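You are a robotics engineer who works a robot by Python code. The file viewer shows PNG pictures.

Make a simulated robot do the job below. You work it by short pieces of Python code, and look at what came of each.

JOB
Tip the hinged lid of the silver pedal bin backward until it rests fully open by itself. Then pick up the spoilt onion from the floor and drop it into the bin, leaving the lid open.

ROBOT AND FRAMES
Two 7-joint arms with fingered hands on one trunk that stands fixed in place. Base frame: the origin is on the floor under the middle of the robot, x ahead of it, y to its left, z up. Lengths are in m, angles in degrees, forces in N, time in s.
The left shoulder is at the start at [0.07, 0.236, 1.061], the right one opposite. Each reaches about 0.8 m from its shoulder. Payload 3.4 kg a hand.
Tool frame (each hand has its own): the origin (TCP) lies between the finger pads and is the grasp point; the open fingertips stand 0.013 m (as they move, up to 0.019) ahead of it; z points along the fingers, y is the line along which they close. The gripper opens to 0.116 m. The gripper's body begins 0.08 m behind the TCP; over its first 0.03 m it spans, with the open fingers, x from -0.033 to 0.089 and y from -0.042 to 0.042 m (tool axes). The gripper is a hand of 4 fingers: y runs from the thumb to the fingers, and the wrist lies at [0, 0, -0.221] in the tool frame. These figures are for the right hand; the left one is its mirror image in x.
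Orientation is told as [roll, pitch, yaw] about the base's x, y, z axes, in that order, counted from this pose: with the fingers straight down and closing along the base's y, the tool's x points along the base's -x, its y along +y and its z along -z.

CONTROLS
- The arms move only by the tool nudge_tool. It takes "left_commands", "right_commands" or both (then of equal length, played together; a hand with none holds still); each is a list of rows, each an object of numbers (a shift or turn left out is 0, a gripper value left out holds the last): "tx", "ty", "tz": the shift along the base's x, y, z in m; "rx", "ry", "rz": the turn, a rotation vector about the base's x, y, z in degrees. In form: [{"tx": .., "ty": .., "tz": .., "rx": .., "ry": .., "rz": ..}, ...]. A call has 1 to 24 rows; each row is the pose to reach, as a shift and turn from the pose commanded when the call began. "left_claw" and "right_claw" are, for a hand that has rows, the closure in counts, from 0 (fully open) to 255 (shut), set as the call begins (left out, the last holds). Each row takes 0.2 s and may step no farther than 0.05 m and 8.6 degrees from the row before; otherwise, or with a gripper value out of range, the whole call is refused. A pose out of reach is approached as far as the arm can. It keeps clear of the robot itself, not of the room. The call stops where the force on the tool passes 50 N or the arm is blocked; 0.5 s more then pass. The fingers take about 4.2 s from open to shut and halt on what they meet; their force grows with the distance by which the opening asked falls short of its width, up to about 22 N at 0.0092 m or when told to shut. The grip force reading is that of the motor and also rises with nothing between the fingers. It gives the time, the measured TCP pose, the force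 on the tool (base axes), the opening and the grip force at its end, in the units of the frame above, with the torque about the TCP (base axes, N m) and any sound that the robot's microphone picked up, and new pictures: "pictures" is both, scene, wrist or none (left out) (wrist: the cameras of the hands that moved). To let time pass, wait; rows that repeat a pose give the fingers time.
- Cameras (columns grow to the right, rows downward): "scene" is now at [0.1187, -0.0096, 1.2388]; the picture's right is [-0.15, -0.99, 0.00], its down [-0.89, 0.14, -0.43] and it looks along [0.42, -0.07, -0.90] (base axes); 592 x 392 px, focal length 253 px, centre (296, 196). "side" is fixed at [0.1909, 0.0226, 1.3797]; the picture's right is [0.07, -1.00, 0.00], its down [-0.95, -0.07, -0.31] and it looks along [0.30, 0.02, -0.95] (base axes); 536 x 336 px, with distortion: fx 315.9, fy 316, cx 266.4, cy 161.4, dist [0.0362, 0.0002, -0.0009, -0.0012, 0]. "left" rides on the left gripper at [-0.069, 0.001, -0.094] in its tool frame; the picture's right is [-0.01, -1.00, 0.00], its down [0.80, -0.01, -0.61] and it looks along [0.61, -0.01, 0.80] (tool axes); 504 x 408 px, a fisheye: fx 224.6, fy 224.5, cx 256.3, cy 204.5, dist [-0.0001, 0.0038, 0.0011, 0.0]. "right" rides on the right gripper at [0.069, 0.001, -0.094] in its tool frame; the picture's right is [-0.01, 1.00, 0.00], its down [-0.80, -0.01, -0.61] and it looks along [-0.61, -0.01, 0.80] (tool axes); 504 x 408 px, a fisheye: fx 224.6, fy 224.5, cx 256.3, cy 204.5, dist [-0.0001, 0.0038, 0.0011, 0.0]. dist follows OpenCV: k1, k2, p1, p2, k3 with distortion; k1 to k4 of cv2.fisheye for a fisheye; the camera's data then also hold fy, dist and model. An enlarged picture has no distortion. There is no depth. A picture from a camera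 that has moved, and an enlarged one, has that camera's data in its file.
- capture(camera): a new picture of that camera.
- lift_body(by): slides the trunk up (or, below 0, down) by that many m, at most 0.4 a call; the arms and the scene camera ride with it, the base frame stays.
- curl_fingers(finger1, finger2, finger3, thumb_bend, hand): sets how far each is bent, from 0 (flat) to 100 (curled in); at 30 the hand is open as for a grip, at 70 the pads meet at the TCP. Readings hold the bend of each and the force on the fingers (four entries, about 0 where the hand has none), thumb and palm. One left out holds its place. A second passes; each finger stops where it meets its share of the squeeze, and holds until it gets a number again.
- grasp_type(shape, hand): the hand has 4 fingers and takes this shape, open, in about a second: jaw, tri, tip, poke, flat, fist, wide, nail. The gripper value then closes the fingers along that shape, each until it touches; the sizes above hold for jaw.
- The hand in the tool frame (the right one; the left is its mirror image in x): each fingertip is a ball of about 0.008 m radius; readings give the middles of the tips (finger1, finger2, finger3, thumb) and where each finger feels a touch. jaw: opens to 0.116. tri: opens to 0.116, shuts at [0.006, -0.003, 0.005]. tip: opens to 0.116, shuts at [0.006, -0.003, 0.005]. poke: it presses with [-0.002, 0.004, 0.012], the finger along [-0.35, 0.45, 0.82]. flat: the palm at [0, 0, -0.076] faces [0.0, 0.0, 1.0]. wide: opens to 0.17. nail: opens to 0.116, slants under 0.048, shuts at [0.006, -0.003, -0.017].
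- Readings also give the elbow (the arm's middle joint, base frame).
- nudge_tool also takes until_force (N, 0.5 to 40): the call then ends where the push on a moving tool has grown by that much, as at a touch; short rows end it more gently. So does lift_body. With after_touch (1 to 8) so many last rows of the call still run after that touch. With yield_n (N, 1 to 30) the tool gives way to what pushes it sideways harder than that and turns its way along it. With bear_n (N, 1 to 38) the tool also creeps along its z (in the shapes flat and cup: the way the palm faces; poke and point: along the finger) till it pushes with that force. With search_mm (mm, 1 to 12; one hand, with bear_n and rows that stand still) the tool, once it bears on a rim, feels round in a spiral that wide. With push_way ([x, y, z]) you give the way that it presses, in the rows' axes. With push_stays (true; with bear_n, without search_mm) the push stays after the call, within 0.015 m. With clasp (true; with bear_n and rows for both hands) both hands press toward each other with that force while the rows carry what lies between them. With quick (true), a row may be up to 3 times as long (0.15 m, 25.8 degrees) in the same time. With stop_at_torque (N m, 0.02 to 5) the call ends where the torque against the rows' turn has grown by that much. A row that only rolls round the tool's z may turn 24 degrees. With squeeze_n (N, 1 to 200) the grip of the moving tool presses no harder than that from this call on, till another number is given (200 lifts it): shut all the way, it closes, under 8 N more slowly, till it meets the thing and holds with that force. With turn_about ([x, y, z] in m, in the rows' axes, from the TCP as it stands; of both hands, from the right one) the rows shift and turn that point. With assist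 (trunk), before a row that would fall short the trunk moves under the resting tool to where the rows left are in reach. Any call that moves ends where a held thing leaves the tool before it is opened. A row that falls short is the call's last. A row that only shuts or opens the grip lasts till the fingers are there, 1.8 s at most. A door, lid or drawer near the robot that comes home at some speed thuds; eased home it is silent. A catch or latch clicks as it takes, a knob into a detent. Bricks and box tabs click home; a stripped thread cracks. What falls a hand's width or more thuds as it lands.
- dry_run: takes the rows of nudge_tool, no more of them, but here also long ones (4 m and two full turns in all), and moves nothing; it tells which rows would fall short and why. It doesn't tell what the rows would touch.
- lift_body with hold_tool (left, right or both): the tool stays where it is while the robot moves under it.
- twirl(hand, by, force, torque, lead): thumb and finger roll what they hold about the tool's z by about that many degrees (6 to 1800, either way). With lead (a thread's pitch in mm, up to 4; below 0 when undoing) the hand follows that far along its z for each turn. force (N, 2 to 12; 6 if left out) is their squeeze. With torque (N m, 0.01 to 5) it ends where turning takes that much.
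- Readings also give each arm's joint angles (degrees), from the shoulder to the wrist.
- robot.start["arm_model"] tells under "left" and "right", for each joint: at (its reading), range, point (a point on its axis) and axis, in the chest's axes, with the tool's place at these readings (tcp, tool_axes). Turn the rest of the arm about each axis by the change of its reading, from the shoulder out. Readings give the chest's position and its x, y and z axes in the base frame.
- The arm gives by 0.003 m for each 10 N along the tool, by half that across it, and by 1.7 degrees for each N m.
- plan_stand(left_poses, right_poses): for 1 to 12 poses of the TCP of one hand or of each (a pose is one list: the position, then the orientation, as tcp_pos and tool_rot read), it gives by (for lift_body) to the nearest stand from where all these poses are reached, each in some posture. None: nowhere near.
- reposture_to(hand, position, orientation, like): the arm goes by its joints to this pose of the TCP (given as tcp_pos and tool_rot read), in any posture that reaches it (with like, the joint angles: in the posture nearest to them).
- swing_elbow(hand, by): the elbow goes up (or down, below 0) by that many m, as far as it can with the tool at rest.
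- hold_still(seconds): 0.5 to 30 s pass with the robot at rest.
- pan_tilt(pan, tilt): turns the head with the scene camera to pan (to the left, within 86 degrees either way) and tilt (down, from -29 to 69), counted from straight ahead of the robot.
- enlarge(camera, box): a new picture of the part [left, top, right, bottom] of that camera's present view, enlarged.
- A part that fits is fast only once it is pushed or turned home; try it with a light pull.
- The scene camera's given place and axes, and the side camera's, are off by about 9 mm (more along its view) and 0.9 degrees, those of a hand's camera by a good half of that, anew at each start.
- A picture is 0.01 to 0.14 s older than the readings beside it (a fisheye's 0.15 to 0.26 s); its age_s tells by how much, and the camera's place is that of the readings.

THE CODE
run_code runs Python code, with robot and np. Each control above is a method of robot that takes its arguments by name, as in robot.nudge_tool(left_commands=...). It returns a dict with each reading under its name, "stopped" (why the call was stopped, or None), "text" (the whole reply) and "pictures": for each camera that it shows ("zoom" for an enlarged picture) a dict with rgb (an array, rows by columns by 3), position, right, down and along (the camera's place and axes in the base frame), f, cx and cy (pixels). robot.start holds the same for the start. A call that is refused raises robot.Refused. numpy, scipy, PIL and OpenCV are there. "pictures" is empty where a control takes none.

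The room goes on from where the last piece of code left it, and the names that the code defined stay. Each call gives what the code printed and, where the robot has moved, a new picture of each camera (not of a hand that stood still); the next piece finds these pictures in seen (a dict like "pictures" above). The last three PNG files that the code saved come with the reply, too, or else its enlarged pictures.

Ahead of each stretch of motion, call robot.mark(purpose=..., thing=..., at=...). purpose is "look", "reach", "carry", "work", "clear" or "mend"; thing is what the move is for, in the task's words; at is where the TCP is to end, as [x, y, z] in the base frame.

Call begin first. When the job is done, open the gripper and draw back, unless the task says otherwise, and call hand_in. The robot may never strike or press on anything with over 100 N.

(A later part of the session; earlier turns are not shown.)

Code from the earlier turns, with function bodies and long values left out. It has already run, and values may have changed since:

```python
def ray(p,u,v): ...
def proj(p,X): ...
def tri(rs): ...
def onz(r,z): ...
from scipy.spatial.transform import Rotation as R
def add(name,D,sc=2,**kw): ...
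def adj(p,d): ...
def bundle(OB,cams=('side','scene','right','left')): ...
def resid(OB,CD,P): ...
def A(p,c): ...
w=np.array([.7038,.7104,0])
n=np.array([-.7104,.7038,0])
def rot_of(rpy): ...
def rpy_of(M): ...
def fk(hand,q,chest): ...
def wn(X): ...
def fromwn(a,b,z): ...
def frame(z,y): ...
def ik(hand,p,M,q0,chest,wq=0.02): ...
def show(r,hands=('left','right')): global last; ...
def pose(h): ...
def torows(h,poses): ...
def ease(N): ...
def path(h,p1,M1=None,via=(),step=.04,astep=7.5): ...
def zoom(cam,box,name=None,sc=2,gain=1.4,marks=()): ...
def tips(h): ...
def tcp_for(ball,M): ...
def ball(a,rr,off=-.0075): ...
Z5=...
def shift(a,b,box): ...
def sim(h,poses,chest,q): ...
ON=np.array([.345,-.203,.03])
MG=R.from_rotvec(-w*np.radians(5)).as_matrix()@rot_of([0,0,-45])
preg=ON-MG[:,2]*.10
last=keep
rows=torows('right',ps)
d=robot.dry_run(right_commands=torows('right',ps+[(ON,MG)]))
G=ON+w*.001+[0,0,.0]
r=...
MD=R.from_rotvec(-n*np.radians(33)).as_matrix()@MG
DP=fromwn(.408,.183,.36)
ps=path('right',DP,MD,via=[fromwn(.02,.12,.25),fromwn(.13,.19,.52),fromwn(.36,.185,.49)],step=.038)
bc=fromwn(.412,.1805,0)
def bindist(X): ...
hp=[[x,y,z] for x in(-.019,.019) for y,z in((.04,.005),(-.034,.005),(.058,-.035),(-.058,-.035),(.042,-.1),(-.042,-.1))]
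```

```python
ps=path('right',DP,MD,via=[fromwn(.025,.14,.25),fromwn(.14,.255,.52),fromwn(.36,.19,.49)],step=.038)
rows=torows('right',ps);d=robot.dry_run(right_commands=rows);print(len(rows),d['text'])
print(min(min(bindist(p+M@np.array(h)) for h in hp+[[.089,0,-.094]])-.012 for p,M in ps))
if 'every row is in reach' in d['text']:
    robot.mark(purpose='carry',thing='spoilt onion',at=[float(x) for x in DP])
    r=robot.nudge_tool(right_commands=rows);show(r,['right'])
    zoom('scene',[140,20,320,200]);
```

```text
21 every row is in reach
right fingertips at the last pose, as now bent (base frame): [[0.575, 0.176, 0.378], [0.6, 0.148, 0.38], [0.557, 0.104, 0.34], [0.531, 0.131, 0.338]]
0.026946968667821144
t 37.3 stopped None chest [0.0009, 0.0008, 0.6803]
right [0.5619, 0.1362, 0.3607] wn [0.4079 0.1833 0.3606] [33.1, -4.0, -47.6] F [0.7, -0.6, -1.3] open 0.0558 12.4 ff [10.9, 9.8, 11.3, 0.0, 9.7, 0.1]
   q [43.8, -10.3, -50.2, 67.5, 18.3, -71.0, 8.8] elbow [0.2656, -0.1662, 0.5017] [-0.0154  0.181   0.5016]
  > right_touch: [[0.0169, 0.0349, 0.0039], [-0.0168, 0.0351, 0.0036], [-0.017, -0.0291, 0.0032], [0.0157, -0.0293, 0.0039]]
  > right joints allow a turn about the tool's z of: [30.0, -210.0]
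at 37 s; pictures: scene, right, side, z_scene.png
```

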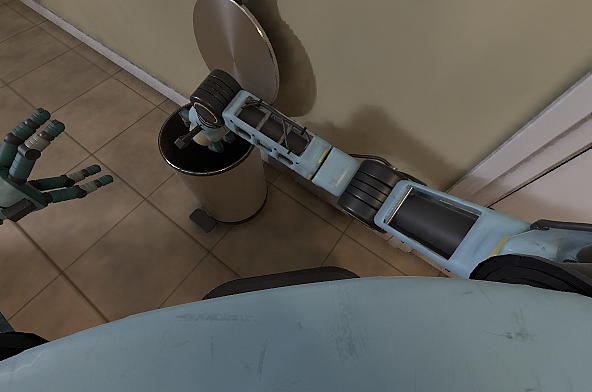

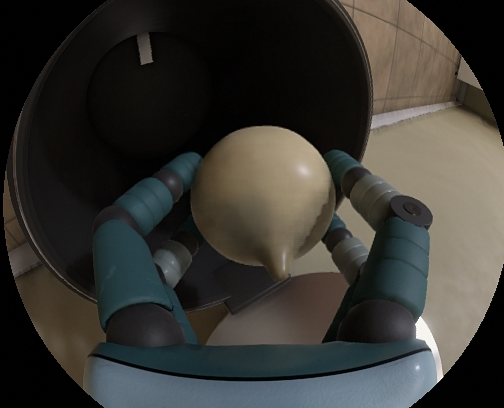

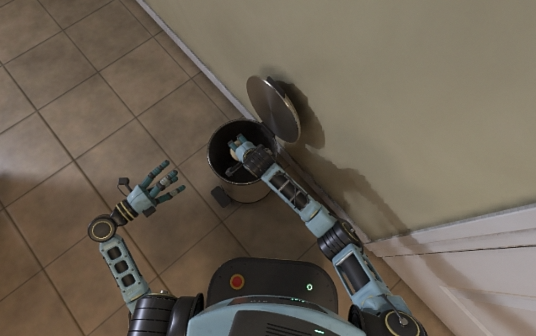

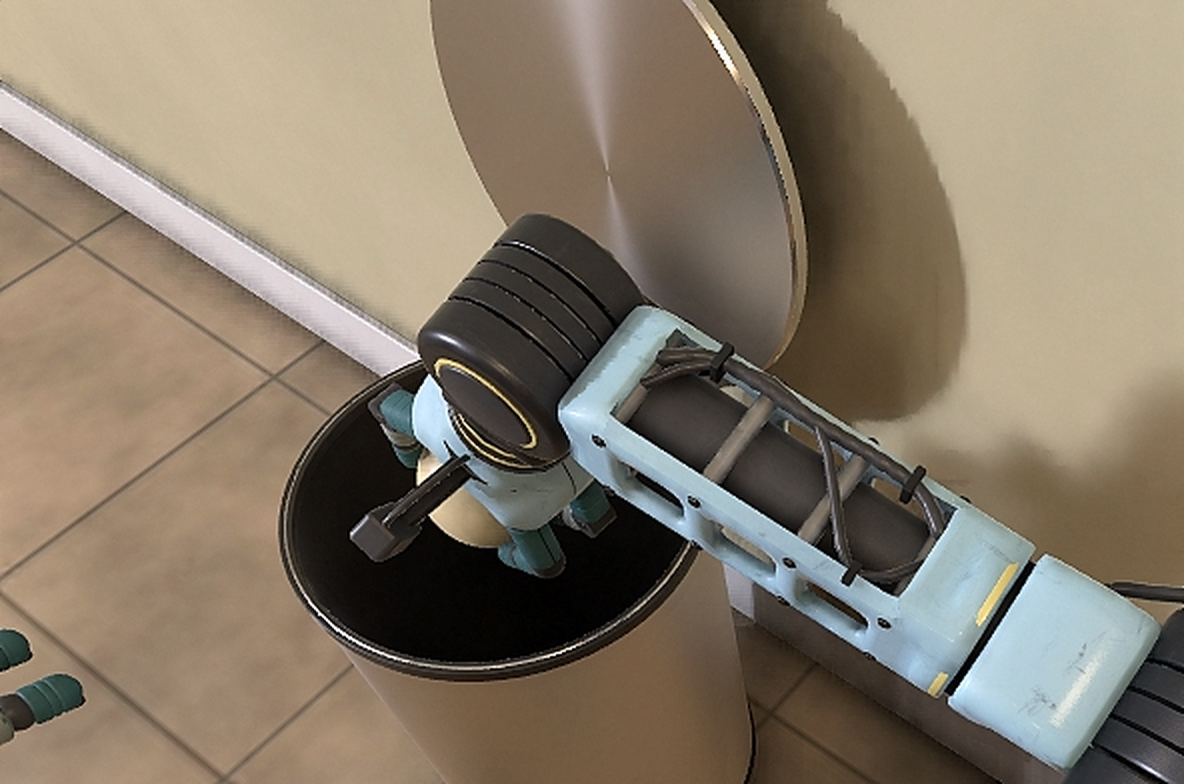

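```python
END=fromwn(.22,.225,.47)
robot.mark(purpose='clear',thing='spoilt onion',at=[float(x) for x in END])
r=robot.nudge_tool(right_commands=[dict(tx=0)],right_claw=0);show(r,['right'])
zoom('right',[70,10,240,180],gain=2.0);
```

```text
t 38.4 stopped None chest [0.0008, 0.0008, 0.6803]
right [0.5618, 0.1359, 0.361] wn [0.4076 0.1832 0.3609] [33.1, -4.0, -47.6] F [-0.9, -0.6, -0.1] open 0.1158 0.1 ff [0.0, 0.1, 0.0, 0.1, 0.0, 0.1]
   q [43.8, -10.3, -50.2, 67.6, 18.3, -71.0, 8.8] elbow [0.2656, -0.1662, 0.5017] [-0.0154  0.181   0.5016]
  > right joints allow a turn about the tool's z of: [30.0, -210.0]
  > heard: thud
at 39 s; pictures: scene, right, side, z_right.png
```

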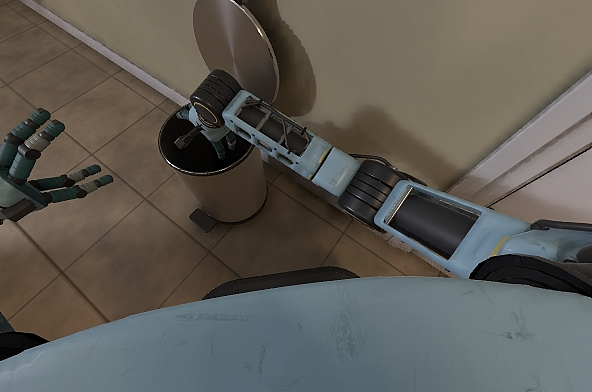

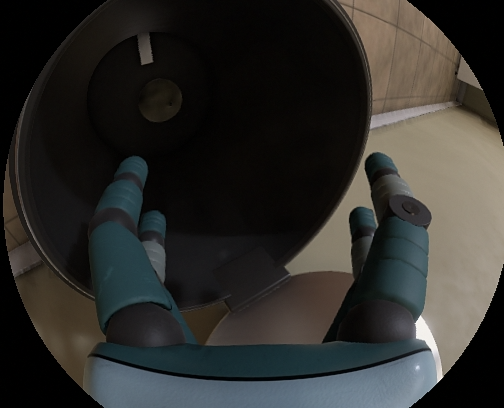

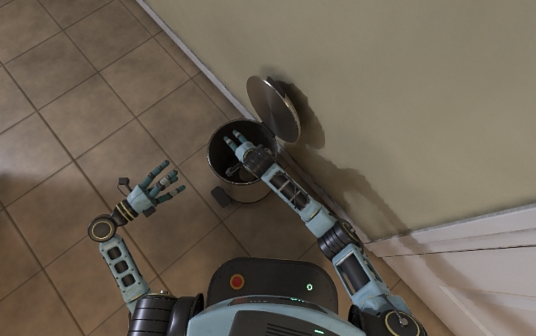

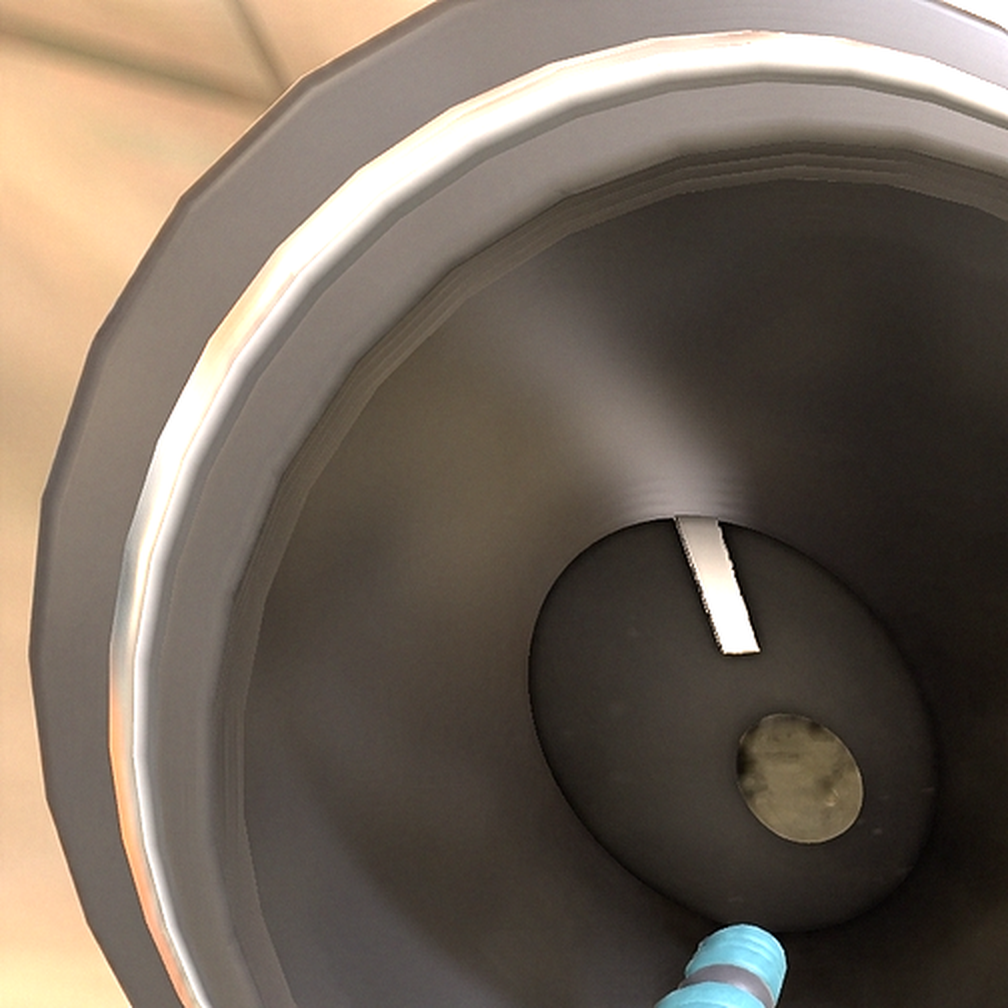

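```python
ME=R.from_rotvec(-n*np.radians(8)).as_matrix()@MD
ps=path('right',END,ME,via=[fromwn(.38,.19,.49)],step=.036)
hpo=[[x,y,z] for x in(-.019,.019) for y,z in((.066,.005),(-.066,.005),(.06,-.035),(-.06,-.035),(.042,-.1),(-.042,-.1))]
cl=[round(float(min(bindist(p+M@np.array(h)) for h in hpo)-.012),3) for p,M in ps];print(cl)
rows=torows('right',ps);d=robot.dry_run(right_commands=rows);print(d['text'])
if 'every row is in reach' in d['text'] and min(cl)>.02:
    r=robot.nudge_tool(right_commands=rows);show(r)
    zf=zoom('side',[195,70,315,200],gain=2.0)
    print('lid',shift(Z5['side'],zf,(335,120,390,190)),'bin',shift(Z5['side'],zf,(200,260,330,330)))
```

```text
[0.027, 0.031, 0.029, 0.04, 0.056, 0.075, 0.096, 0.115, 0.125]
every row is in reach
right fingertips at the last pose, as now bent (base frame): [[0.425, 0.084, 0.509], [0.45, 0.055, 0.511], [0.38, -0.015, 0.424], [0.354, 0.013, 0.421]]
t 40.9 stopped None chest [0.0004, 0.0004, 0.6802]
left [0.4195, 0.3106, 0.5012] wn [0.4316 0.4072 0.5011] [-84.1, -0.2, 45.3] F [0.1, -0.3, 0.2] open 0.1157 0.1 ff [0.1, 0.0, 0.0, 0.0, 0.0, 0.1]
   q [-16.6, 12.9, 41.5, 120.4, 100.2, -77.8, 116.1] elbow [0.0134, 0.3163, 0.4227] [0.1498 0.6997 0.4226]
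right [0.4005, 0.0316, 0.4697] wn [0.22   0.2244 0.4696] [41.2, -3.6, -48.1] F [0.1, 0.9, -0.8] open 0.1157 0.1 ff [0.0, 0.0, 0.0, 0.0, 0.1, 0.0]
   q [25.4, 13.9, -49.6, 133.6, 16.4, -97.4, 20.5] elbow [0.2047, -0.2816, 0.4431] [-0.1403  0.143   0.443 ]
  > right joints allow a turn about the tool's z of: [80.0, -340.0]
lid [0.07 0.16] bin [-1.34 -0.4 ]
at 41 s; pictures: scene, right, side, z_side.png
```

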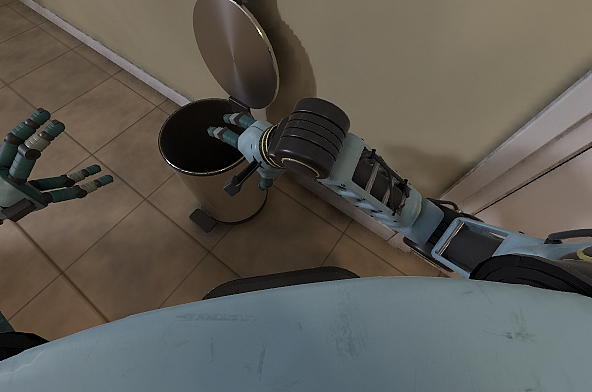

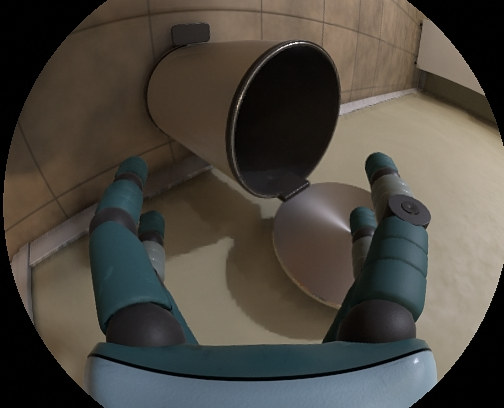

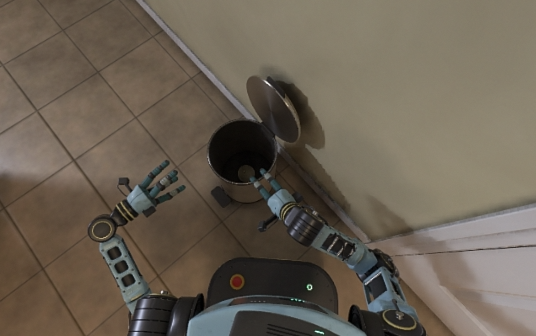

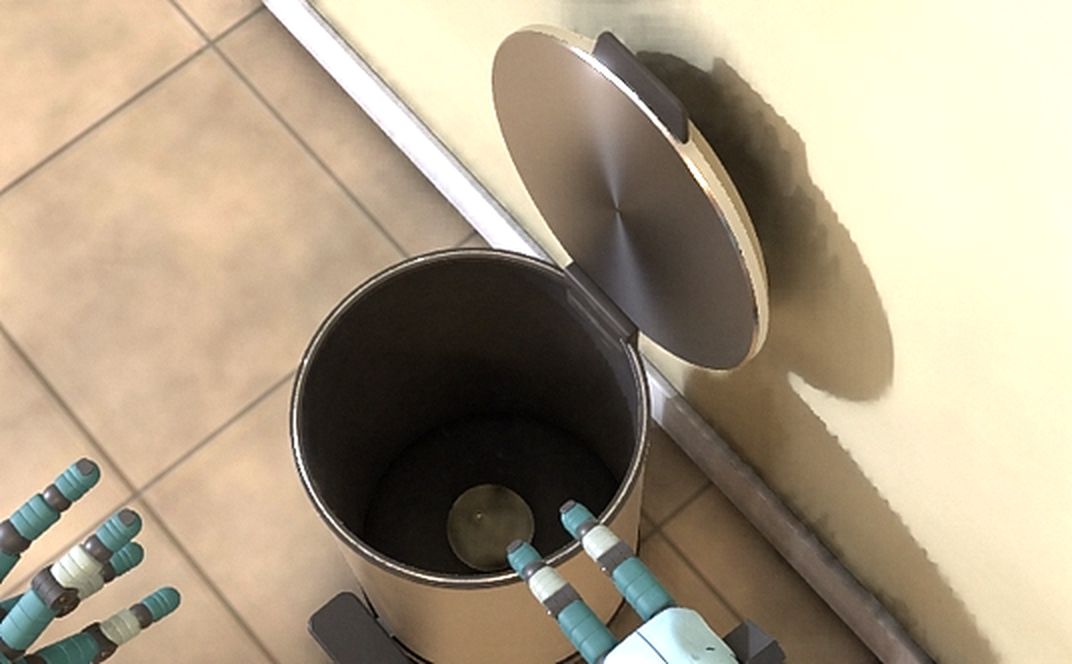

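Request:
hand_in()

```text
Handed in.
```

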